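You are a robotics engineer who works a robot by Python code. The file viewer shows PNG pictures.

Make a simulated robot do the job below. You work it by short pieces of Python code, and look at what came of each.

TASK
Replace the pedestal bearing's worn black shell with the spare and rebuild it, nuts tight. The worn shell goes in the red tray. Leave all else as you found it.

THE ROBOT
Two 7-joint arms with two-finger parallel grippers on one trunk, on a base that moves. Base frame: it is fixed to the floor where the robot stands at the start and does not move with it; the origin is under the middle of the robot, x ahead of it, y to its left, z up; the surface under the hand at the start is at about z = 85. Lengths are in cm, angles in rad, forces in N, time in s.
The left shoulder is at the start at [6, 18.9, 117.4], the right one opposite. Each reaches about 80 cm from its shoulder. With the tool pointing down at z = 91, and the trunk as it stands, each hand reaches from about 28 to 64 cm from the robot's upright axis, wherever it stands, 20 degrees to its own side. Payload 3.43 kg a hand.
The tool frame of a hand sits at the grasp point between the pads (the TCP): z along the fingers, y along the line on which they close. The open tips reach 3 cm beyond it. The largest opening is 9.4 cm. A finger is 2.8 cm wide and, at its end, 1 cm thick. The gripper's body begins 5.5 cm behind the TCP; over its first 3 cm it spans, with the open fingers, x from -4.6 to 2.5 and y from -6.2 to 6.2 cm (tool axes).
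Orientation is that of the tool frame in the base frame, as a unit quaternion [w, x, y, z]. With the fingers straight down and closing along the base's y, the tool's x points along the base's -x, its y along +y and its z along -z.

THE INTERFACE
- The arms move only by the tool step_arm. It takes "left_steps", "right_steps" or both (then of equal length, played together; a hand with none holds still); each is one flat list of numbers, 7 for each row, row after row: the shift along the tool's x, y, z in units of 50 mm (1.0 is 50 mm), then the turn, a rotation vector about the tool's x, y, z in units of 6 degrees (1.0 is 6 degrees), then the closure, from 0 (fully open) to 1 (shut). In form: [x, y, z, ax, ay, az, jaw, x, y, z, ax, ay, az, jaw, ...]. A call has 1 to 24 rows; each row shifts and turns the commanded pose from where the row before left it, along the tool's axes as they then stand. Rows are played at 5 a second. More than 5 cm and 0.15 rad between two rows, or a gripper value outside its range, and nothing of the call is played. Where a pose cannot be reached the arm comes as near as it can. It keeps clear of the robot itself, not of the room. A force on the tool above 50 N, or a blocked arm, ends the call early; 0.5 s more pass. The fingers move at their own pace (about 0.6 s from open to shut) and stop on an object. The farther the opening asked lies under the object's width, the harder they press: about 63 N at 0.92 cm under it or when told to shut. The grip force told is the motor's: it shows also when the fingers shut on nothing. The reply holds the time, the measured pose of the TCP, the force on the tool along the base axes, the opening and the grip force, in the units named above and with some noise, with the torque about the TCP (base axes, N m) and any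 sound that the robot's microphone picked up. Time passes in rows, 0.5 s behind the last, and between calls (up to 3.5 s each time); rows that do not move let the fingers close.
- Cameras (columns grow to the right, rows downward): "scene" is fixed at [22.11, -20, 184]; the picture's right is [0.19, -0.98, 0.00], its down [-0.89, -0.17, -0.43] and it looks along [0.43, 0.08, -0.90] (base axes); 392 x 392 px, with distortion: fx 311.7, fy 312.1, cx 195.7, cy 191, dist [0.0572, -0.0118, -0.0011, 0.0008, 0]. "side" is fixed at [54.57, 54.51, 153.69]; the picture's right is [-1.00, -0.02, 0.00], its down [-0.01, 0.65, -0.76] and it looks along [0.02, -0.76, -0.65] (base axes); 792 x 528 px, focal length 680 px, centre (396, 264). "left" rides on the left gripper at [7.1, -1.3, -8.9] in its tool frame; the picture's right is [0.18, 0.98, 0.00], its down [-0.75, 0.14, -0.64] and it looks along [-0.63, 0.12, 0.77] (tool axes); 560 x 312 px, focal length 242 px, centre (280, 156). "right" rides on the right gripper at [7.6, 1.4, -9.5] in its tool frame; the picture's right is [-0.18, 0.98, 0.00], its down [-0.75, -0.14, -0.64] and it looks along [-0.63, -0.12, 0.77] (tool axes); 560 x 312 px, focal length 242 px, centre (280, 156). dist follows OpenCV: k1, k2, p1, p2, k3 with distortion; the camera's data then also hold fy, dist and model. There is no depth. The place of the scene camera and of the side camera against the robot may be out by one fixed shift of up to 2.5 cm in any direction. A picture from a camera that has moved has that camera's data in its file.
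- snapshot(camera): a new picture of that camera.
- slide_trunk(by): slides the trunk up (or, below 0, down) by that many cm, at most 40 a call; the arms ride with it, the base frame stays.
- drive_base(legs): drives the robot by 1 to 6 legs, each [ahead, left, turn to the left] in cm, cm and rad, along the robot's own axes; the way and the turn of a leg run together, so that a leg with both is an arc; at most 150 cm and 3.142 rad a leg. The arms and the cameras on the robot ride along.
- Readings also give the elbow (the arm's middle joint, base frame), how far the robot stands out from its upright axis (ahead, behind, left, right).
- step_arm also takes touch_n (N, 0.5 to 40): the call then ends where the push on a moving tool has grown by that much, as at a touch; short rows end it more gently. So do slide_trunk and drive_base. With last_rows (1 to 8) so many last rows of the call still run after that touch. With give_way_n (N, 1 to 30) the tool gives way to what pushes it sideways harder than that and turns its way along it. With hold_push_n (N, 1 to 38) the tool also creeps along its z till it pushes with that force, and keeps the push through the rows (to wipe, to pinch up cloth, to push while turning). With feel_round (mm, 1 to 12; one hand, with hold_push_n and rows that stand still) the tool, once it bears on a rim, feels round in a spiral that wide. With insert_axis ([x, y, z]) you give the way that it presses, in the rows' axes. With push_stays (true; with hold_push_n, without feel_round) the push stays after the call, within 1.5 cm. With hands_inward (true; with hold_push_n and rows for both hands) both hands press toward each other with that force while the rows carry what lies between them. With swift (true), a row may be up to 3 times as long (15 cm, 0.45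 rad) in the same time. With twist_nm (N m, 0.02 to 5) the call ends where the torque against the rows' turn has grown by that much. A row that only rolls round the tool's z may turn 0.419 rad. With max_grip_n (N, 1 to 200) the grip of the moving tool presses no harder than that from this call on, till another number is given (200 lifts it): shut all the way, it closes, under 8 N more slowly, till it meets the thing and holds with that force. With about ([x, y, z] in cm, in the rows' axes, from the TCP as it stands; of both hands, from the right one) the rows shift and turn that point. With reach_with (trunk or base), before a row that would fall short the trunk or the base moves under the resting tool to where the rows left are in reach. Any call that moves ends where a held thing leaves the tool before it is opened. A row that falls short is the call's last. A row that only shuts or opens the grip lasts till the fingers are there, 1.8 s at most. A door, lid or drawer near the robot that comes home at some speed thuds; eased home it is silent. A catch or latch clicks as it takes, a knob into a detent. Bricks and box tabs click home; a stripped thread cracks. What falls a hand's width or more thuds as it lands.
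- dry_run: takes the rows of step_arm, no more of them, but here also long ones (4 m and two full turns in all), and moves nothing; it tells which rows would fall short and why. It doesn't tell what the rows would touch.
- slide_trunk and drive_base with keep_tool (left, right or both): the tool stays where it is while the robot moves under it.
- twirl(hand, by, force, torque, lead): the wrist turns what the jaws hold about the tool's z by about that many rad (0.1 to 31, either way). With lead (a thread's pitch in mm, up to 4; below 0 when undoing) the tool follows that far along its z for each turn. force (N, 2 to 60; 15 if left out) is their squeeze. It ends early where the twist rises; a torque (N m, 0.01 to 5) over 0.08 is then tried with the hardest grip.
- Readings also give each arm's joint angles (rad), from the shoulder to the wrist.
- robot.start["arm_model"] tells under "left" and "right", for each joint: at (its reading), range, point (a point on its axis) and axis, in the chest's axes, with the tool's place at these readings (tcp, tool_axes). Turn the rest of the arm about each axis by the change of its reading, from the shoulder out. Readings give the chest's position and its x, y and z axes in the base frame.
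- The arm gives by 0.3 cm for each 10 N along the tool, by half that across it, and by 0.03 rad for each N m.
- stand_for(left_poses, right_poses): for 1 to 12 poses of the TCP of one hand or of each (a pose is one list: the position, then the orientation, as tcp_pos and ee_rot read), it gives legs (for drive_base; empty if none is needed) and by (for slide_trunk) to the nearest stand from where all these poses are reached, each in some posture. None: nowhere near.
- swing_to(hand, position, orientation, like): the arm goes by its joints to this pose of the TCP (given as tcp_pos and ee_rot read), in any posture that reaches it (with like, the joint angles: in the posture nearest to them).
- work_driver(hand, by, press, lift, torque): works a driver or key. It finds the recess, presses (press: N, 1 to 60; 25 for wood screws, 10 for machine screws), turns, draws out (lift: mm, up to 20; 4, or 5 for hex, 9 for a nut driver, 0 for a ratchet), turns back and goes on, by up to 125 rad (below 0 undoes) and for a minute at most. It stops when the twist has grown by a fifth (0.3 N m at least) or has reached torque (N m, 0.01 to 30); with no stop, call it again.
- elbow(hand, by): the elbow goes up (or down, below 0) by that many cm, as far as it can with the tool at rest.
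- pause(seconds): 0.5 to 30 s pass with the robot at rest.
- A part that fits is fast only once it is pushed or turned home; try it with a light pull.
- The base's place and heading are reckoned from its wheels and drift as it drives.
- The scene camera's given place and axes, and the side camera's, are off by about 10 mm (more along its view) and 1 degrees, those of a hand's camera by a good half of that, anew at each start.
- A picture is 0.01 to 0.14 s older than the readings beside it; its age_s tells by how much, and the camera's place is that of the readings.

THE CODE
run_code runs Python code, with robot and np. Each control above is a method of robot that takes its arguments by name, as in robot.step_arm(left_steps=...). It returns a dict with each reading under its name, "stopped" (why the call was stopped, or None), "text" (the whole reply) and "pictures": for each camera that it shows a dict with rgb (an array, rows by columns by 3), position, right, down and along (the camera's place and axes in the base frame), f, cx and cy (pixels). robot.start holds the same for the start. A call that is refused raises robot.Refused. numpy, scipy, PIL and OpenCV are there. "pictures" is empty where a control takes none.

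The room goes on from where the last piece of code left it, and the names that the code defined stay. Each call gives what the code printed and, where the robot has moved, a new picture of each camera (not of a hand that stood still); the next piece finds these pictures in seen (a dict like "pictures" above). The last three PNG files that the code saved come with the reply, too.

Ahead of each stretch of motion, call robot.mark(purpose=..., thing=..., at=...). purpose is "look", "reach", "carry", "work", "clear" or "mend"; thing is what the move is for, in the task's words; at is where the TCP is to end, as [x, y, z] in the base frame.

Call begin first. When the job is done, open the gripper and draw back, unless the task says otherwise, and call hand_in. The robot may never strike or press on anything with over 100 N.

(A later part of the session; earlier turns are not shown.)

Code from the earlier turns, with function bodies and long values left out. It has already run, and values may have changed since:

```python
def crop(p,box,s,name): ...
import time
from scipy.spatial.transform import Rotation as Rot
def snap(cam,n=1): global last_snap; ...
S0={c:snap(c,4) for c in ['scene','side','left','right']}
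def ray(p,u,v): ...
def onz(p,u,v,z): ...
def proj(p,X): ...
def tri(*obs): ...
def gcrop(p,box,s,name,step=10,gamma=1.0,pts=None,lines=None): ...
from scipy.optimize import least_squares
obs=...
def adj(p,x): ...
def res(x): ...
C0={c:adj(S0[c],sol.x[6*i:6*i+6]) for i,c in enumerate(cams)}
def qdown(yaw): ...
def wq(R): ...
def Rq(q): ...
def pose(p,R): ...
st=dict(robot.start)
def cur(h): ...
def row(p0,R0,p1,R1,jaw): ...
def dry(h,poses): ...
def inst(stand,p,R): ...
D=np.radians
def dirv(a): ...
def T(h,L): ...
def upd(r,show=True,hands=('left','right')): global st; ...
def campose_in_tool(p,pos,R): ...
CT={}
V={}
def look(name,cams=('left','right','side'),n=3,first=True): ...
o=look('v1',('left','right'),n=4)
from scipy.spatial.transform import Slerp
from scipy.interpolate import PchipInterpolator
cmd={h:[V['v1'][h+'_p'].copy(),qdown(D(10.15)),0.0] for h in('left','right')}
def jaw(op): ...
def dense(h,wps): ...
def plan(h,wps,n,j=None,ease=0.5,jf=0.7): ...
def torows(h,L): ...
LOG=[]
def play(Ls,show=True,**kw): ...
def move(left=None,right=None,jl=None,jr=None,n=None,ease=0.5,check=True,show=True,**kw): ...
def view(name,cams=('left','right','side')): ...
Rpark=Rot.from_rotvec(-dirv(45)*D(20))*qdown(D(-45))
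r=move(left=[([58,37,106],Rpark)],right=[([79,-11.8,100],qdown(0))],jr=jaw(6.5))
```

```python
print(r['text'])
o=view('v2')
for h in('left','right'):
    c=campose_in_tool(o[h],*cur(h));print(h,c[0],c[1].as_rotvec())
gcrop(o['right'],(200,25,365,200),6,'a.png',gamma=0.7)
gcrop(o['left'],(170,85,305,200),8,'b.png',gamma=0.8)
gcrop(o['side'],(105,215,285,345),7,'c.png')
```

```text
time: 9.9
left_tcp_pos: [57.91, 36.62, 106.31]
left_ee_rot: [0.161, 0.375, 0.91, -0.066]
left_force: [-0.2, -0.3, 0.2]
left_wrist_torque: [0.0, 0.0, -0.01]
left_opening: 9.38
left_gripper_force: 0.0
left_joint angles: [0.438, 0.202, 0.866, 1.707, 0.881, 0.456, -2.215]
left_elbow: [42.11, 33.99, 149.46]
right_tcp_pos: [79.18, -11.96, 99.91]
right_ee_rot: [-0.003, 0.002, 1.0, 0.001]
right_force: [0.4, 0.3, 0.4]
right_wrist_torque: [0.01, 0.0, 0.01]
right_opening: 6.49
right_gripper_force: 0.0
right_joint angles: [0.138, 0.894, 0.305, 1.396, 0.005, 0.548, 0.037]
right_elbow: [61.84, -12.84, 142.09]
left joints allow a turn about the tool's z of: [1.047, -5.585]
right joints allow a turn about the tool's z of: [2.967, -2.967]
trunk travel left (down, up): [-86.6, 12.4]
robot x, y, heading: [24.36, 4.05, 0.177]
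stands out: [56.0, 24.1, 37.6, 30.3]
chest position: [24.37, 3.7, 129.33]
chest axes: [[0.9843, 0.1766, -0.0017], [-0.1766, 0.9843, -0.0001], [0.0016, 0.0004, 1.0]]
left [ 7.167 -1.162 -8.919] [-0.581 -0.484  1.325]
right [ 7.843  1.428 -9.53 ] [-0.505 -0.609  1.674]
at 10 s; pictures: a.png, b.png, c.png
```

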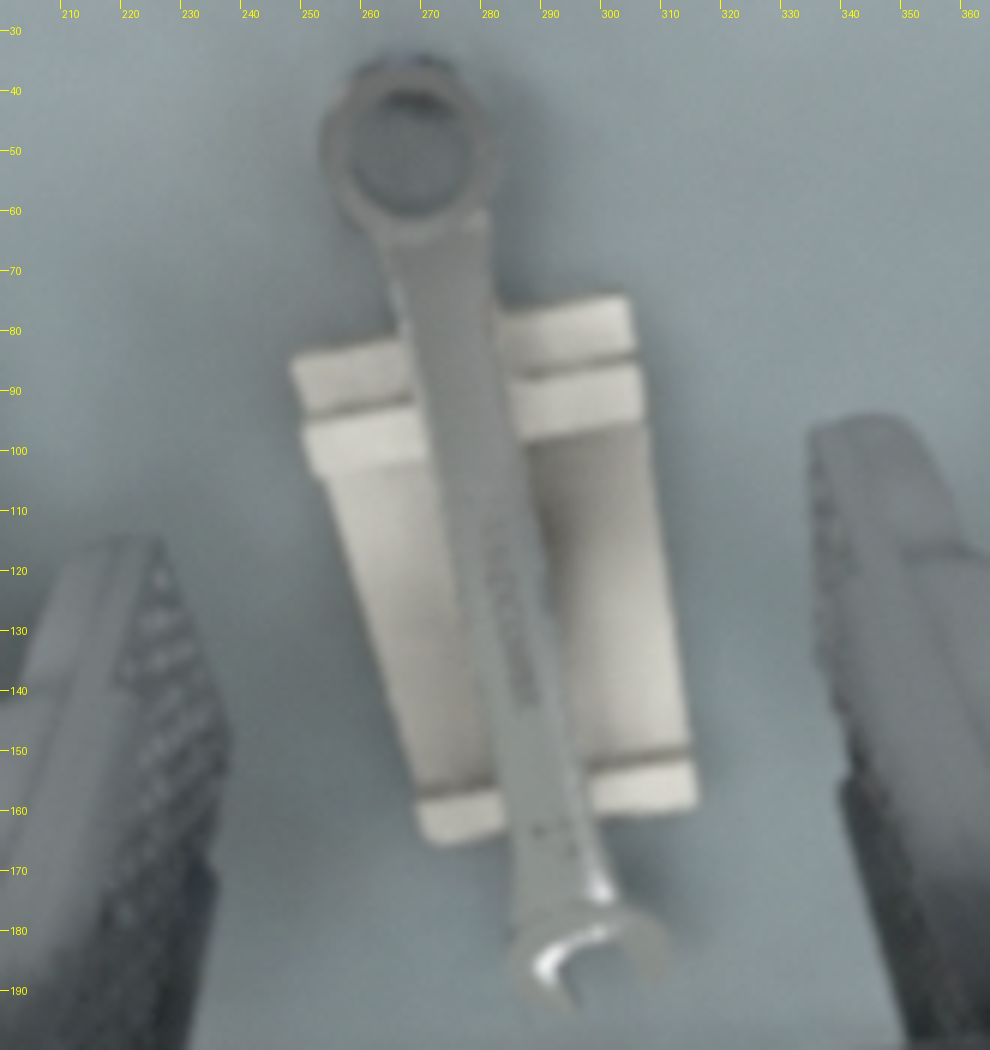

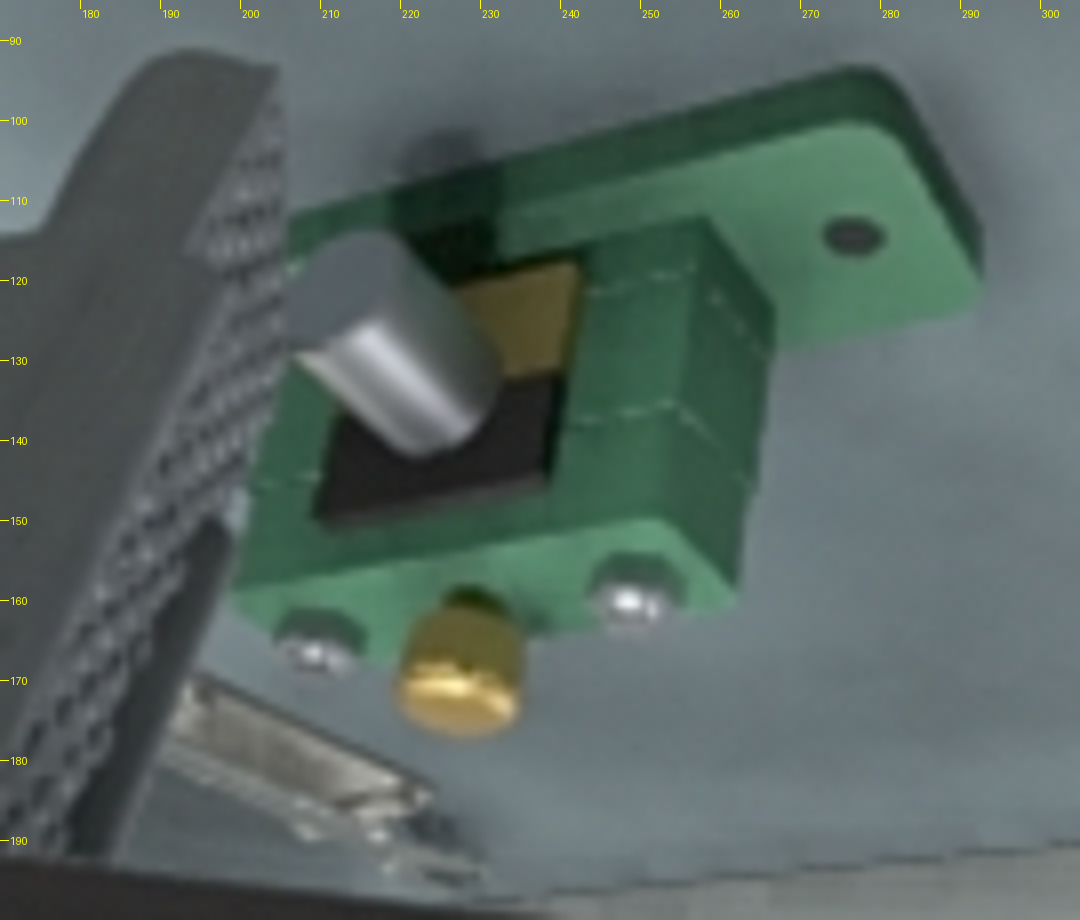

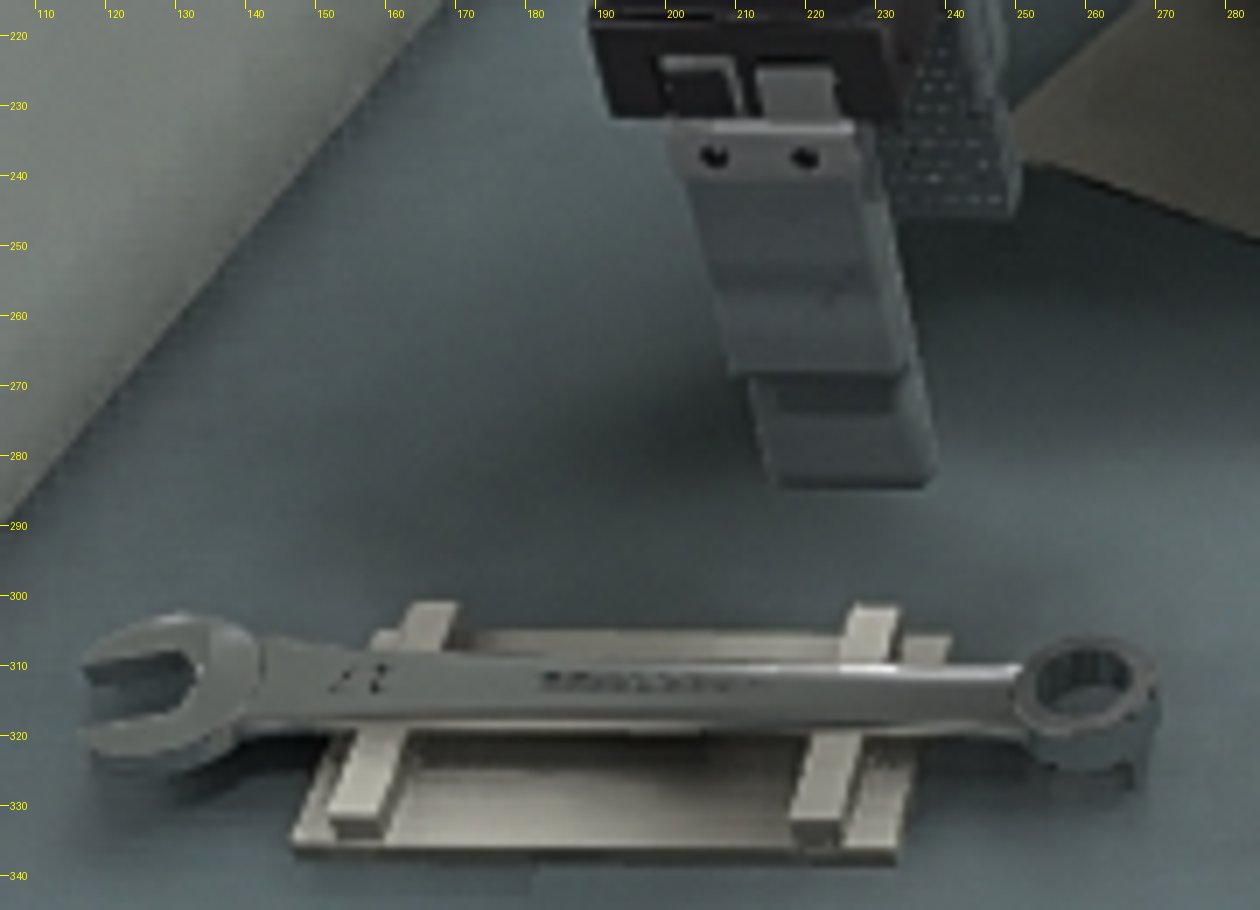

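```python
NOM={'left':(np.array([7.1,-1.3,-8.9]),Rot.from_rotvec([-0.5803,-0.4837,1.3253])),'right':(np.array([7.6,1.4,-9.5]),Rot.from_rotvec([-0.5047,-0.6087,1.6763]))}
def fk(h,s):
    m=robot.start['arm_model'][h];p=np.array(m['tcp'],float);R=Rot.from_matrix(np.array(m['tool_axes']).T)
    for i in range(6,-1,-1):
        Q=Rot.from_rotvec(np.array(m['axis'][i])/np.linalg.norm(m['axis'][i])*(s[h+'_joint angles'][i]-m['at'][i]));c=np.array(m['point'][i])
        p=c+Q.apply(p-c);R=Q*R
    A=Rot.from_matrix(np.array(s['chest axes']).T)
    return A.apply(p)+s['chest position'],A*R
V['v0']={'raw':[dict(robot.start)],**S0}
for h in('left','right'):
    V['v0'][h+'_p']=np.array(robot.start[h+'_tcp_pos']);V['v0'][h+'_R']=Rq(robot.start[h+'_ee_rot']);V['v0'][h+'_open']=9.4
def tool_from_cam(h,p):
    R=Rot.from_matrix(np.stack([p['right'],p['down'],p['along']],1))*NOM[h][1].inv()
    return p['position']-R.apply(NOM[h][0]),R
for v in V:
    for h in('left','right'):print(v,h,V[v][h+'_p'],tool_from_cam(h,V[v][h])[0],fk(h,V[v]['raw'][-1])[0])
OB=[] # (point, cam, view, u, v, sigma)
for n in obs:
    for c,uv in obs[n].items():
        if n=='tabL':continue
        OB.append((n,c,'v0',*uv,1.0 if n.startswith('card') else 0.4))
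def add(c,v,d,s=0.4):
    for n,uv in d.items():OB.append((n,c,v,uv[0],uv[1],s))
add('right','v2',{'ring':(268.4,50.7),'pl_mm':(248.2,84.7),'pl_mp':(304.7,74),'b1_mm':(250.3,96.3),'b1_mp':(306.8,85.3),'b1_pm':(252.2,104.7),'b1_pp':(307.7,95),'b2_mm':(269.2,159),'b2_mp':(315.7,151.7),'b2_pm':(271,166),'b2_pp':(316.5,159.3)})
add('side','v2',{'b1_pm':(227.1,301.4),'b1_mm':(233.7,301.6),'b1_pp':(217.9,331.9),'b1_mp':(224.9,332),'b2_pm':(164,300.9),'b2_mm':(170.7,301),'b2_pp':(151.9,331.3),'b2_mp':(159,331.4),'pl_mm':(241,305.7),'pl_mp':(233.1,336.1),'fl_p':(265.9,500.3),'fl_m':(287.3,453.9),'flb_p':(269.8,515.4)})
add('right','v1',{'ring':(216.6,112.2),'v_mm':(179.2,41.8),'v_mp':(238,54.6),'holeR':(314.8,78.6),'studR':(342.6,103),'pl_mm':(207.6,121.4),'pl_mp':(233.8,121.2),'b2_pp':(240.2,161)})
add('left','v1',{'holeR':(99.2,16.7),'holeL':(186.1,65.2),'cup':(118.2,60.2),'studL':(147.6,69.7),'studR':(96.7,43.6),'fl_p':(149.1,48.7),'fl_m':(114.7,30.8),'flb_p':(155.3,45.7)})
add('left','v2',{'holeL':(276.8,114.5),'cup':(227.6,173.5),'studL':(249.1,161.4),'studR':(209.5,167.5),'fl_p':(237.9,144.1),'fl_m':(208.9,149.4),'flb_p':(240,131.5)})
# finger tip corners: ('tip',hand,sx,sy)
add('right','v2',{('tip','right',1,1):(334.8,96.7),('tip','right',-1,1):(335.5,135),('tip','right',1,-1):(226.7,114.3),('tip','right',-1,-1):(238.7,150.8)},1.0)
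add('right','v0',{('tip','right',1,1):(359.2,92.2),('tip','right',-1,1):(358.5,130),('tip','right',1,-1):(204.3,118),('tip','right',-1,-1):(218.7,151)},1.0)
add('left','v0',{('tip','left',1,-1):(204.8,93.3),('tip','left',-1,-1):(205.6,131),('tip','left',1,1):(356.5,119),('tip','left',-1,1):(342.8,150.5)},1.0)
add('side','v2',{('tip','right',1,-1):(249.5,245.8),('scr','right',-1,1):(206.9,237.3),('scr','right',1,1):(220,237.4)})
add('side','v0',{('tip','right',1,-1):(614,187.6),('tip','right',-1,-1):(590,187.6),('scr','right',-1,1):(632.9,184.5),('scr','right',1,1):(648.4,184.6)})
def mkcam(p0,pos,R):
    q=dict(p0);M=R.as_matrix();q['position']=pos;q['right'],q['down'],q['along']=M[:,0],M[:,1],M[:,2];return q
EXTRA=[]
def BA(verbose=True):
    global PT,HE,CF,TP,CAM
    pts=sorted({o[0] for o in OB if isinstance(o[0],str)})
    tv=sorted({(o[1],o[2]) for o in OB if o[1] in NOM}|{(o[0][1],o[2]) for o in OB if not isinstance(o[0],str)})
    prior={}
    for h,v in tv:
        a=tool_from_cam(h,V[v][h]);prior[h,v]=((a[0]+V[v][h+'_p'])/2,Rot.concatenate([a[1],V[v][h+'_R']]).mean())
    X0=np.array([tri(*[((C0[c] if c in('side','scene') else V[v][c]),u,w) for n,c,v,u,w,s in OB if n==m])[0] for m in pts])
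    k0=32;k1=k0+6*len(tv)
    def unpack(x):
        CF={'scene':adj(S0['scene'],x[0:6]),'side':adj(S0['side'],x[6:12])}
        HE={h:(NOM[h][0]+x[k:k+3],Rot.from_rotvec(x[k+3:k+6])*NOM[h][1]) for h,k in(('left',12),('right',18))}
        TP={};CAM={}
        for i,(h,v) in enumerate(tv):
            e=x[k0+6*i:k0+6*i+6];p=prior[h,v][0]+e[:3];R=Rot.from_rotvec(e[3:])*prior[h,v][1]
            if v=='v0':
                Z=Rot.from_rotvec([0,0,x[26]]);p=Z.apply(p)+[x[24],x[25],0];R=Z*R
            TP[h,v]=(p,R);CAM[h,v]=mkcam(V[v][h],p+R.apply(HE[h][0]),R*HE[h][1])
        return CF,HE,TP,CAM,dict(zip(pts,x[k1:].reshape(-1,3)))
    def res(x):
        CF,HE,TP,CAM,PT=unpack(x);r=[]
        for n,c,v,u,w,s in OB:
            if isinstance(n,str):X=PT[n]
            else:
                k,h,sx,sy=n;op=V[v][h+'_open']
                l=[sx*(1.4+x[27]),sy*op/2,3+x[28]] if k=='tip' else [sx*(.75+x[29]),sy*(op/2+1.5+x[30]),-4+x[31]]
                X=TP[h,v][0]+TP[h,v][1].apply(l)
            r+=list((proj(CF[c] if c in CF else CAM[c,v],X)[0]-(u,w))/s)
        r+=list(x[:32]/np.array(([1.8]*3+[.015]*3)*2+([.35]*3+[.008]*3)*2+[.5,.5,.008]+[.05,.05,.2,1,1]))
        r+=list(x[k0:k1]/np.array(([.09]*3+[.0015]*3)*len(tv)))
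        for f in EXTRA:r+=list(np.atleast_1d(f(PT,TP)))
        return np.array(r)
    s=least_squares(res,np.r_[np.zeros(k1),X0.ravel()],x_scale='jac',loss='soft_l1',f_scale=2,max_nfev=25)
    CF,HE,TP,CAM,PT=unpack(s.x)
    print('cost',s.cost);print(s.x[:24].reshape(4,6),s.x[24:32])
    if verbose:
        for n in pts:print(n,PT[n])
        for i,k in enumerate(tv):print(k,TP[k][0],s.x[k0+6*i:k0+6*i+6])
    for o,e in zip(OB,s.fun[:2*len(OB)].reshape(-1,2)):
        if np.abs(e).max()>2.2:print('big',o,e)
    return s
t0=time.time();s=BA();print(time.time()-t0)
```

```text
v1 left [ 58.45   38.602 125.285] [ 58.296  38.389 125.374] [ 58.345  38.381 125.425]
v1 right [ 59.198   1.258 123.093] [ 59.239   1.306 123.063] [ 59.088   1.211 123.251]
v2 left [ 57.91  36.62 106.31] [ 57.964  36.772 106.308] [ 57.742  36.61  106.276]
v2 right [ 79.18 -11.96  99.91] [ 78.95  -11.923  99.951] [ 78.866 -12.049  99.992]
v0 left [ 39.79  28.09 113.27] [ 39.881  28.09  113.414] [ 39.708  28.067 113.373]
v0 right [ 33.96  -8.63 111.09] [ 33.899  -8.544 111.105] [ 33.843  -8.659 111.15 ]
cost 59.92609154176325
[[ 2.202  0.346 -3.226 -0.02   0.003  0.01 ]
 [ 1.441 -0.718 -1.312 -0.008 -0.007  0.009]
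 [ 1.26  -0.054 -1.314  0.007 -0.001  0.009]
 [ 0.549  0.052 -0.395  0.007 -0.001  0.   ]] [ 0.323 -0.048  0.003 -0.039  0.013 -0.001  0.19  -0.718]
b1_mm [ 81.621 -15.905  86.187]
b1_mp [81.503 -9.876 86.217]
b1_pm [ 82.607 -15.964  86.163]
b1_pp [82.535 -9.906 86.219]
b2_mm [ 90.629 -15.84   86.116]
b2_mp [90.491 -9.805 86.142]
b2_pm [ 91.625 -15.798  86.253]
b2_pp [91.535 -9.769 86.281]
cardL [ 66.407 -24.052  85.312]
cardR [ 47.288 -61.102  85.61 ]
cup [71.703 15.641 96.459]
fl_m [68.713 13.586 92.951]
fl_p [69.986 18.781 92.832]
flb_p [69.869 18.996 90.549]
holeL [73.328 23.42  86.484]
holeR [69.926  7.758 86.443]
pl_mm [ 80.691 -15.988  85.289]
pl_mp [80.572 -9.926 85.395]
ring [ 77.209 -12.936  87.034]
s_mm [47.063 -7.79  87.749]
s_mp [47.726 -2.902 87.791]
s_pm [52.462 -8.612 87.852]
s_pp [53.207 -3.74  87.848]
sb_mp [47.752 -2.886 85.282]
sb_pp [53.244 -3.967 85.038]
studL [72.524 19.415 94.899]
studR [70.919 11.723 94.884]
v_mm [ 63.392 -17.867  84.907]
v_mp [65.819 -7.221 84.837]
('left', 'v0') [ 40.051  28.163 113.369] [-0.029  0.009  0.027  0.     0.     0.   ]
('left', 'v1') [ 58.437  38.478 125.384] [ 0.064 -0.018  0.055 -0.    -0.001 -0.   ]
('left', 'v2') [ 57.858  36.683 106.267] [-0.079 -0.012 -0.042  0.     0.    -0.   ]
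('right', 'v0') [ 34.315  -8.551 111.011] [ 0.039 -0.011 -0.087 -0.     0.    -0.   ]
('right', 'v1') [ 59.24    1.329 123.085] [ 0.021  0.047  0.007  0.    -0.    -0.   ]
('right', 'v2') [ 79.037 -11.955  99.973] [-0.028 -0.013  0.043 -0.     0.     0.   ]
big ('s_mm', 'right', 'v0', 301.1, 120.6, 0.4) [-0.214  2.585]
big ('fl_p', 'left', 'v1', 149.1, 48.7, 0.4) [-0.561  3.195]
4.99617600440979
at 10 s; pictures: none, as the robot has not moved
```

```python
import inspect
# re-centre the mount priors along the view
NOM0={h:NOM[h] for h in NOM}
HEP={'left':np.array([1.3,-.15,-1.45]),'right':np.array([.5,.08,-.5])}
def BA(verbose=True):
    global PT,HE,CF,TP,CAM,GX
    pts=sorted({o[0] for o in OB if isinstance(o[0],str)})
    tv=sorted({(o[1],o[2]) for o in OB if o[1] in NOM}|{(o[0][1],o[2]) for o in OB if not isinstance(o[0],str)})
    held=sorted({o[0][:2] for o in OB if not isinstance(o[0],str) and o[0][0] not in('tip','scr')})
    prior={}
    for h,v in tv:
        a=tool_from_cam(h,V[v][h]);f=fk(h,V[v]['raw'][-1])
        prior[h,v]=((a[0]+V[v][h+'_p']+f[0]+[.13,.06,-.06])/3,Rot.concatenate([a[1],V[v][h+'_R']]).mean())
    X0=np.array([tri(*[((C0[c] if c in('side','scene') else V[v][c]),u,w) for n,c,v,u,w,s in OB if n==m])[0] for m in pts]+[HELD0[k[0]] for k in held])
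    k0=32;k1=k0+6*len(tv)
    def unpack(x):
        CF={'scene':adj(S0['scene'],x[0:6]),'side':adj(S0['side'],x[6:12])}
        HE={h:(NOM[h][0]+HEP[h]+x[k:k+3],Rot.from_rotvec(x[k+3:k+6])*NOM[h][1]) for h,k in(('left',12),('right',18))}
        TP={};CAM={}
        for i,(h,v) in enumerate(tv):
            e=x[k0+6*i:k0+6*i+6];p=prior[h,v][0]+e[:3];R=Rot.from_rotvec(e[3:])*prior[h,v][1]
            if v=='v0':
                Z=Rot.from_rotvec([0,0,x[26]]);p=Z.apply(p)+[x[24],x[25],0];R=Z*R
            TP[h,v]=(p,R);CAM[h,v]=mkcam(V[v][h],p+R.apply(HE[h][0]),R*HE[h][1])
        return CF,HE,TP,CAM,dict(zip(pts+[k[0] for k in held],x[k1:].reshape(-1,3)))
    def res(x):
        CF,HE,TP,CAM,PT=unpack(x);r=[]
        for n,c,v,u,w,s in OB:
            if isinstance(n,str):X=PT[n]
            else:
                k,h=n[:2];op=V[v][h+'_open']
                if k in PT:l=PT[k]
                else:
                    sx,sy=n[2:]
                    l=[sx*(1.4+x[27]),sy*op/2,3+x[28]] if k=='tip' else [sx*(.75+x[29]),sy*(op/2+1.5+x[30]),-4+x[31]]
                X=TP[h,v][0]+TP[h,v][1].apply(l)
            r+=list((proj(CF[c] if c in CF else CAM[c,v],X)[0]-(u,w))/s)
        r+=list(x[:32]/np.array(([2.2]*3+[.015]*3)*2+([.5]*3+[.008]*3)*2+[.5,.5,.008]+[.05,.05,.2,1,1]))
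        r+=list(x[k0:k1]/np.array(([.06]*3+[.0012]*3)*len(tv)))
        for k in held:r+=list((PT[k[0]]-HELD0[k[0]])/0.12)
        for f in EXTRA:r+=list(np.atleast_1d(f(PT,TP)))
        return np.array(r)
    s=least_squares(res,np.r_[np.zeros(k1),X0.ravel()],x_scale='jac',loss='soft_l1',f_scale=2,max_nfev=20)
    CF,HE,TP,CAM,PT=unpack(s.x);GX=s.x[24:32]
    print('cost',s.cost);print(s.x[:24].reshape(4,6),s.x[24:32])
    for n in PT:
        if verbose is True or n in verbose:print(n,PT[n])
    for i,k in enumerate(tv):print(k,TP[k][0],s.x[k0+6*i:k0+6*i+3])
    for o,e in zip(OB,s.fun[:2*len(OB)].reshape(-1,2)):
        if np.abs(e).max()>2.2:print('big',o,e)
    return s
HELD0={}
s=BA(['ring','studL','studR','cup','holeL','holeR','pl_mm','pl_mp','b1_pm','b2_mm','v_mm','fl_p','fl_m'])
c=CAM['right','v2']
for z in(86.5,86.7):print([onz(c,u,v,z) for u,v in[(271.3,100),(287.8,100),(283.7,157),(298.2,157)]])
print('ring',[onz(c,u,v,PT['ring'][2]) for u,v in[(253,50.7),(257.8,50.7),(279,50.7),(283.5,50.7)]])
hexL=[(361,631),(433,649),(444,722),(373,780),(297,762),(286,686)]
hexR=[(607,105),(679,118),(690,180),(627,230),(553,216),(543,152)]
for nm,hx in(('L',hexL),('R',hexR)):
    Q=np.array([onz(CF['side'],190+u/8,408+v/8,94.6) for u,v in hx]);m=Q.mean(0);d=Q-m
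    a=np.arctan2(d[:,1],d[:,0]);print(nm,m,np.linalg.norm(d,axis=1),np.degrees(np.angle(np.exp(6j*a).sum())/6))
```

```text
cost 48.76779538774748
[[ 2.21   0.365 -3.174 -0.02   0.003  0.009]
 [ 1.445 -0.732 -1.179 -0.007 -0.006  0.009]
 [ 0.003  0.078  0.06   0.006 -0.001  0.009]
 [ 0.063 -0.043  0.062  0.006 -0.001  0.   ]] [ 0.3   -0.043  0.003 -0.036 -0.007 -0.001  0.18  -0.75 ]
b1_pm [ 82.592 -15.96   86.177]
b2_mm [ 90.619 -15.838  86.125]
cup [71.688 15.652 96.51 ]
fl_m [68.695 13.602 93.004]
fl_p [69.971 18.796 92.881]
holeL [73.318 23.437 86.53 ]
holeR [69.906  7.779 86.488]
pl_mm [ 80.673 -15.982  85.305]
pl_mp [80.557 -9.918 85.415]
ring [ 77.189 -12.929  87.062]
studL [72.511 19.427 94.948]
studR [70.902 11.738 94.936]
v_mm [ 63.361 -17.845  84.948]
('left', 'v0') [ 40.05   28.171 113.341] [-0.013  0.007  0.009]
('left', 'v1') [ 58.443  38.476 125.367] [ 0.035 -0.002  0.026]
('left', 'v2') [ 57.867  36.673 106.257] [-0.048 -0.015 -0.021]
('right', 'v0') [ 34.284  -8.552 111.048] [ 0.017 -0.007 -0.048]
('right', 'v1') [ 59.233   1.304 123.119] [0.014 0.026 0.003]
('right', 'v2') [ 79.032 -11.965  99.963] [-0.01  -0.008  0.032]
big ('s_mm', 'right', 'v0', 301.1, 120.6, 0.4) [-0.193  2.597]
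big ('fl_p', 'left', 'v1', 149.1, 48.7, 0.4) [-0.53   3.228]
[array([ 82.278, -13.757,  86.5  ]), array([ 82.598, -12.04 ,  86.5  ]), array([ 90.255, -13.858,  86.5  ]), array([ 90.589, -12.055,  86.5  ])]
[array([ 82.181, -13.729,  86.7  ]), array([ 82.499, -12.028,  86.7  ]), array([ 90.091, -13.83 ,  86.7  ]), array([ 90.421, -12.041,  86.7  ])]
ring [array([ 76.947, -14.29 ,  87.062]), array([ 77.027, -13.863,  87.062]), array([ 77.382, -11.978,  87.062]), array([ 77.457, -11.578,  87.062])]
L [72.512 19.419 94.6  ] [0.995 0.986 0.988 1.004 0.997 1.017] -12.22460120252206
R [70.897 11.745 94.6  ] [0.997 1.027 0.995 1.011 1.031 1.007] -11.60032508733903
at 10 s; pictures: none, as the robot has not moved
```

```python
def est(h,pic=None):
    p=snap(h) if pic is None else pic
    a=tool_from_cam(h,p);f=fk(h,st);q,R=cur(h)
    return (a[0]+q+f[0]+[.13,.06,-.06])/3,Rot.concatenate([a[1],R]).mean()
def rep(h):
    p,R=est(h);print('  est',h,p,'est-cmd',p-cmd[h][0],(R*cmd[h][1].inv()).as_rotvec());return p,R
cmd['right'][0]=TP['right','v2'][0].copy();cmd['right'][1]=Rot.from_rotvec([.001,.004,-.002])*cmd['right'][1]
cmd['left'][0]=TP['left','v2'][0].copy()
G_sp=np.array([86.6,-12.93,88.65]);R_sp=qdown(D(-0.1))
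robot.mark(purpose='reach',thing='spanner',at=G_sp.tolist())
r=move(right=[([86.2,-12.9,93],R_sp),(G_sp,R_sp)],jr=jaw(3.6),n=9,ease=0.7)
rep('right');o=view('v3')
gcrop(o['side'],(105,235,285,345),7,'c.png')
gcrop(o['right'],(180,0,400,220),4,'a.png',gamma=0.7)
```

```text
t 12.2 stopped: None
  right [ 86.58 -12.96  88.61] yaw -0.1 z [ 0.006 -0.   ] F [1.5, 1.1, 0.1] T [0.02, 0.03, 0.01] open 3.7 grip 0.0
  > right joints allow a turn about the tool's z of: [2.967, -2.967]
   meas-cmd right [-0.02 -0.03 -0.04] [-0.    -0.006 -0.   ]
  est right [ 86.518 -12.934  88.627] est-cmd [-0.082 -0.004 -0.023] [-0.    -0.005  0.001]
at 12 s; pictures: scene, right, side, c.png, a.png
```

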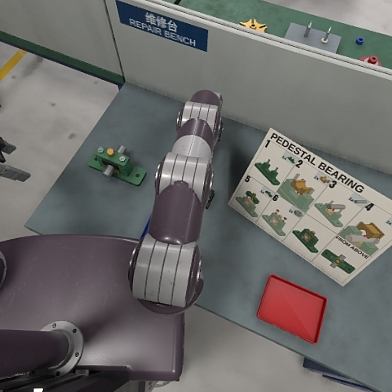

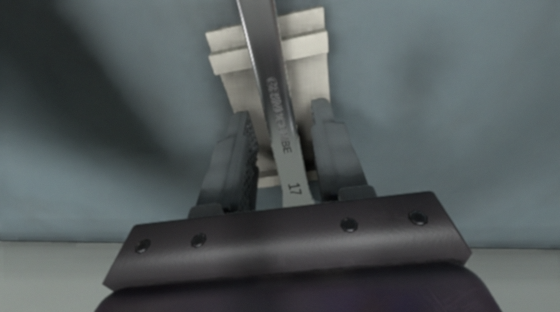

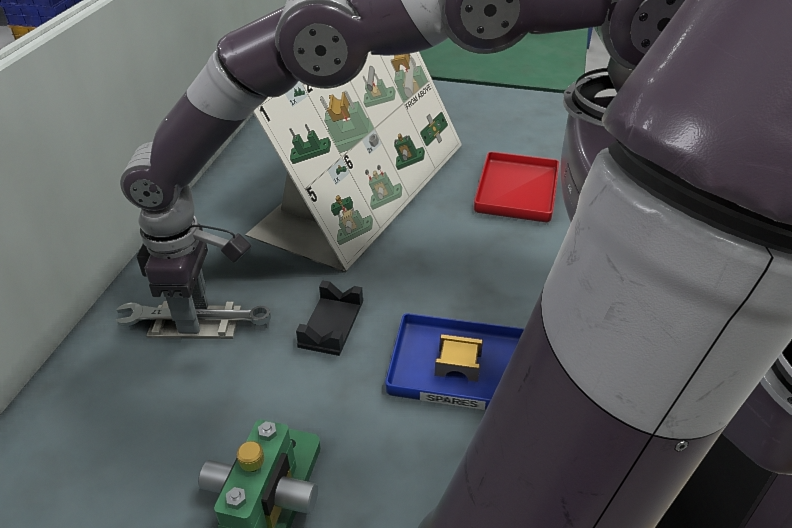

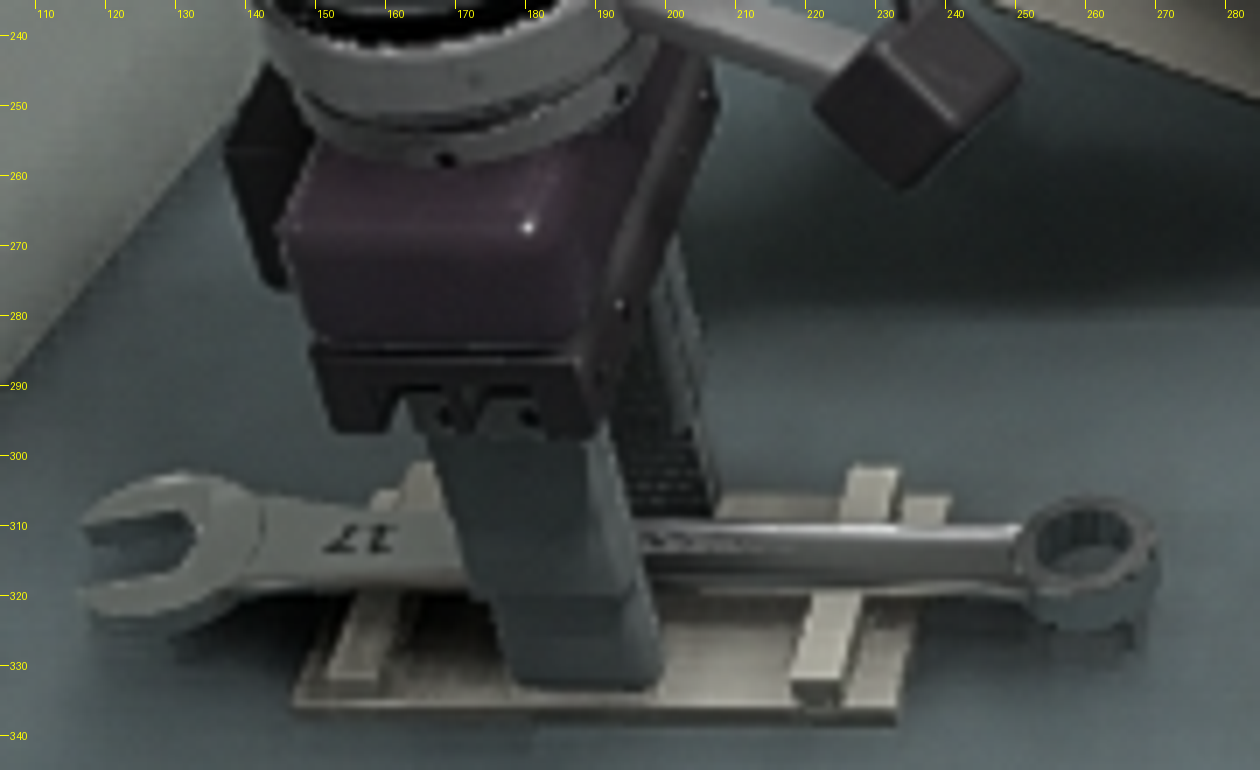

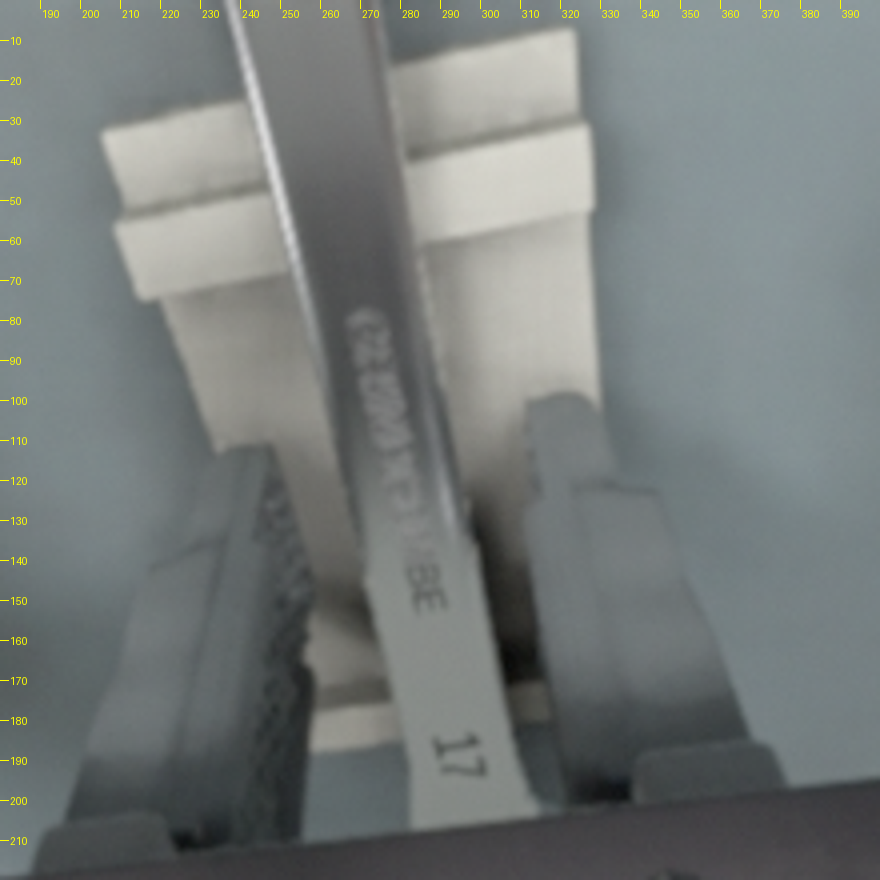

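```python
def cp(off,s,d):return {k:(off[0]+u/s,off[1]+v/s) for k,(u,v) in d.items()}
add('right','v3',cp((180,0),4,{'pl_mm':(100,130),'pl_mp':(576,27),'b1_mm':(113,225),'b1_mp':(590,123),'b1_pm':(139,302),'b1_pp':(596,210)}))
add('right','v3',cp((180,0),4,{('tip','right',1,1):(526,401),('tip','right',1,-1):(273,443)}),1.0)
add('side','v3',cp((105,235),7,{('scr','right',-1,1):(447,414),('scr','right',1,1):(531,415)}),0.5)
cmd['right'][1]=Rot.from_rotvec([0,-.004,.001])*cmd['right'][1];cmd['right'][0]=cmd['right'][0]+[-.05,0,-.02]
r=play({'right':[(G_sp,R_sp,jaw(2.4)),(G_sp,R_sp,1.0),(G_sp,R_sp,1.0)]})
rep('right');o=view('v4')
s=BA(['ring','studL','studR','cup','holeL','holeR','pl_mm','pl_mp','b1_pm','b2_mm','v_mm','fl_p','fl_m'])
gcrop(o['side'],(105,235,285,345),7,'c.png')
gcrop(o['right'],(180,0,400,220),4,'a.png',gamma=0.7)
```

```text
t 13.1 stopped: None
  right [ 86.64 -13.01  88.75] yaw 0.0 z [ 0.    -0.002] F [-1.0, 0.5, -0.4] T [-0.01, -0.1, 0.01] open 1.66 grip 63.1
  > right joints allow a turn about the tool's z of: [2.967, -2.967]
   meas-cmd right [ 0.04 -0.08  0.1 ] [-0.002  0.     0.002]
  est right [ 86.599 -12.952  88.662] est-cmd [-0.001 -0.022  0.012] [-0.002  0.001  0.002]
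cost 59.03834099924724
[[ 2.24   0.43  -3.085 -0.02   0.004  0.009]
 [ 1.441 -0.727 -1.091 -0.006 -0.005  0.009]
 [-0.007  0.056  0.046  0.005 -0.     0.008]
 [ 0.086 -0.092  0.004  0.004 -0.    -0.001]] [ 0.295  0.026  0.001 -0.032 -0.008  0.001  0.292 -0.836]
b1_pm [ 82.596 -15.935  86.078]
b2_mm [ 90.629 -15.815  86.038]
cup [71.67  15.698 96.486]
fl_m [68.673 13.655 92.985]
fl_p [69.948 18.849 92.865]
holeL [73.295 23.48  86.505]
holeR [69.88   7.834 86.451]
pl_mm [ 80.673 -15.94   85.203]
pl_mp [80.62  -9.899 85.277]
ring [ 77.176 -12.92   86.969]
studL [72.493 19.474 94.924]
studR [70.882 11.79  94.913]
v_mm [ 63.337 -17.823  84.874]
('left', 'v0') [ 40.079  28.188 113.343] [-0.02   0.013  0.011]
('left', 'v1') [ 58.448  38.483 125.366] [0.041 0.005 0.025]
('left', 'v2') [ 57.854  36.671 106.251] [-0.062 -0.016 -0.027]
('right', 'v0') [ 34.273  -8.539 111.037] [ 0.024 -0.013 -0.058]
('right', 'v1') [ 59.237   1.295 123.119] [0.018 0.017 0.003]
('right', 'v2') [ 79.022 -11.961  99.907] [-0.02  -0.004 -0.024]
('right', 'v3') [ 86.528 -12.936  88.708] [ 0.01  -0.002  0.081]
big ('s_mm', 'right', 'v0', 301.1, 120.6, 0.4) [-0.125  2.575]
big ('b2_pp', 'right', 'v1', 240.2, 161, 0.4) [-2.284 -1.822]
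big ('fl_p', 'left', 'v1', 149.1, 48.7, 0.4) [-0.462  3.293]
at 13 s; pictures: scene, right, side, c.png, a.png
```

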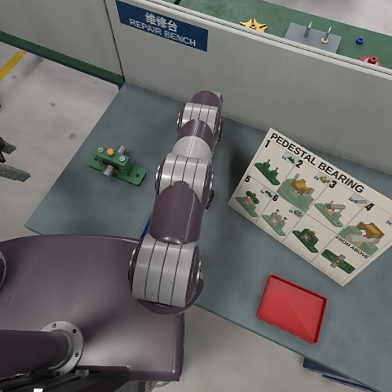

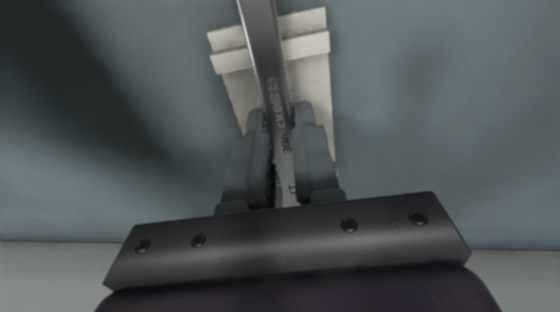

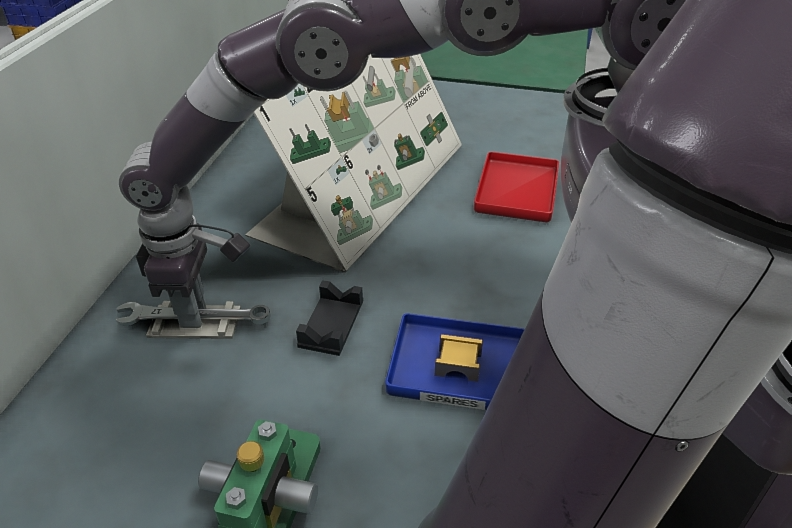

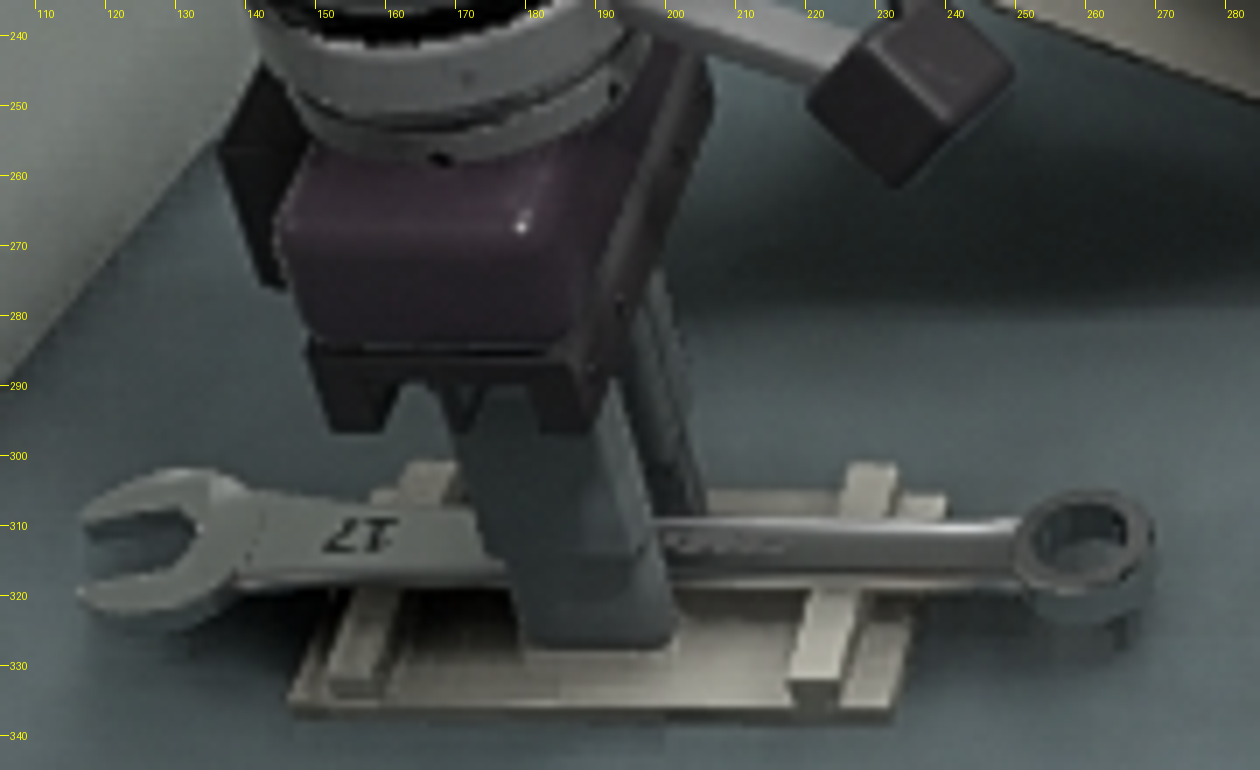

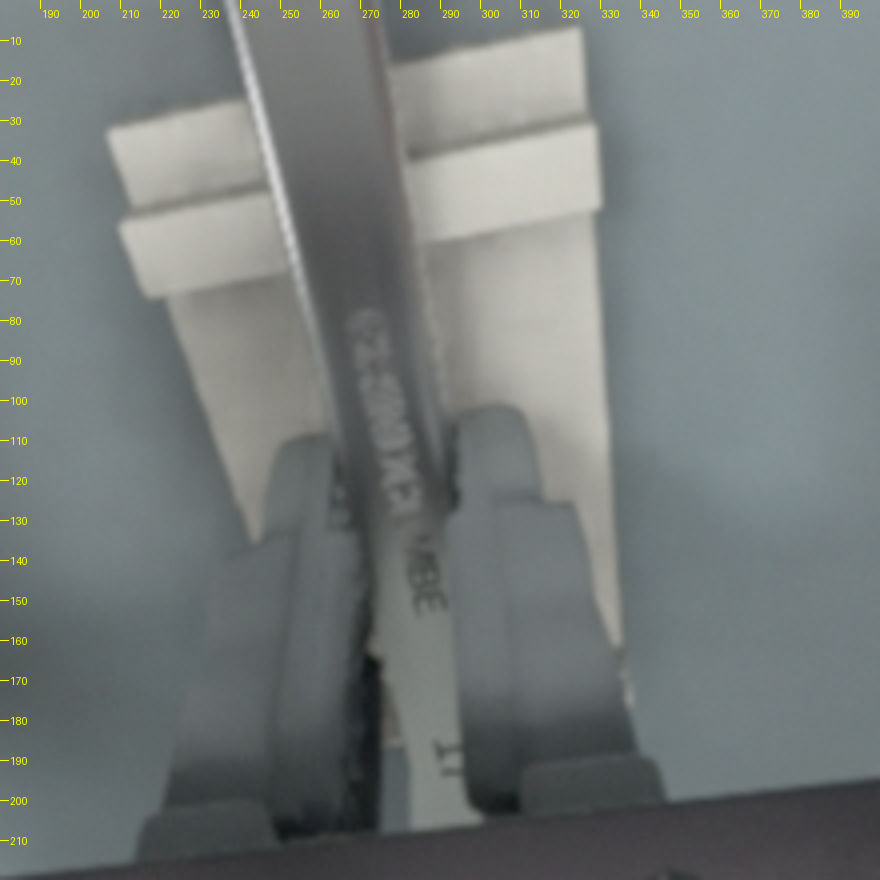

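```python
def camat(h,p,R,pic=None):
    return mkcam(pic if pic is not None else S0[h],np.array(p)+R.apply(HE[h][0]),R*HE[h][1])
for p,y in[([67,7,102.5],115),([66,8,102.5],120),([66.5,9,102.5],125)]:
    print(p,y,proj(camat('right',p,qdown(D(y))),np.array([PT[k] for k in('studL','studR','holeR')])).tolist())
robot.mark(purpose='carry',thing='spanner',at=[63.3,21.4,98.5])
r=move(right=[([86.4,-12.9,92.5],R_sp),([79,-6,100.5],qdown(D(35))),([66,8,102.5],qdown(D(120)))],ease=0.4)
rep('right');o=view('v5')
gcrop(o['right'],(60,20,300,220),5,'a.png',gamma=0.8)
gcrop(o['side'],(170,330,400,528),5,'c.png')
```

```text
[67, 7, 102.5] 115 [[202.7059934460427, 186.7170321170011], [225.89101144692646, 131.77900757840018], [253.8266549134453, 57.97895838093109]]
[66, 8, 102.5] 120 [[183.59370913307023, 172.74753670386286], [211.97382074533192, 114.53808664563255], [246.76979517077123, 42.32287139620533]]
[66.5, 9, 102.5] 125 [[180.92698517812892, 160.78596129260498], [218.23885390560238, 101.14854067844604], [256.12931810471537, 31.331809121016136]]
t 18.7 stopped: None
  right [ 65.93   8.13 102.59] yaw 120.2 z [0. 0.] F [-0.8, -0.5, -1.7] T [-0.02, -0.01, 0.0] open 1.66 grip 62.7
  > right joints allow a turn about the tool's z of: [4.363, -1.396]
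   meas-cmd right [-0.07  0.13  0.09] [-0.    -0.     0.003]
  est right [ 65.981   8.099 102.603] est-cmd [-0.019  0.099  0.103] [-0.     0.001  0.003]
at 19 s; pictures: scene, right, side, a.png, c.png
```

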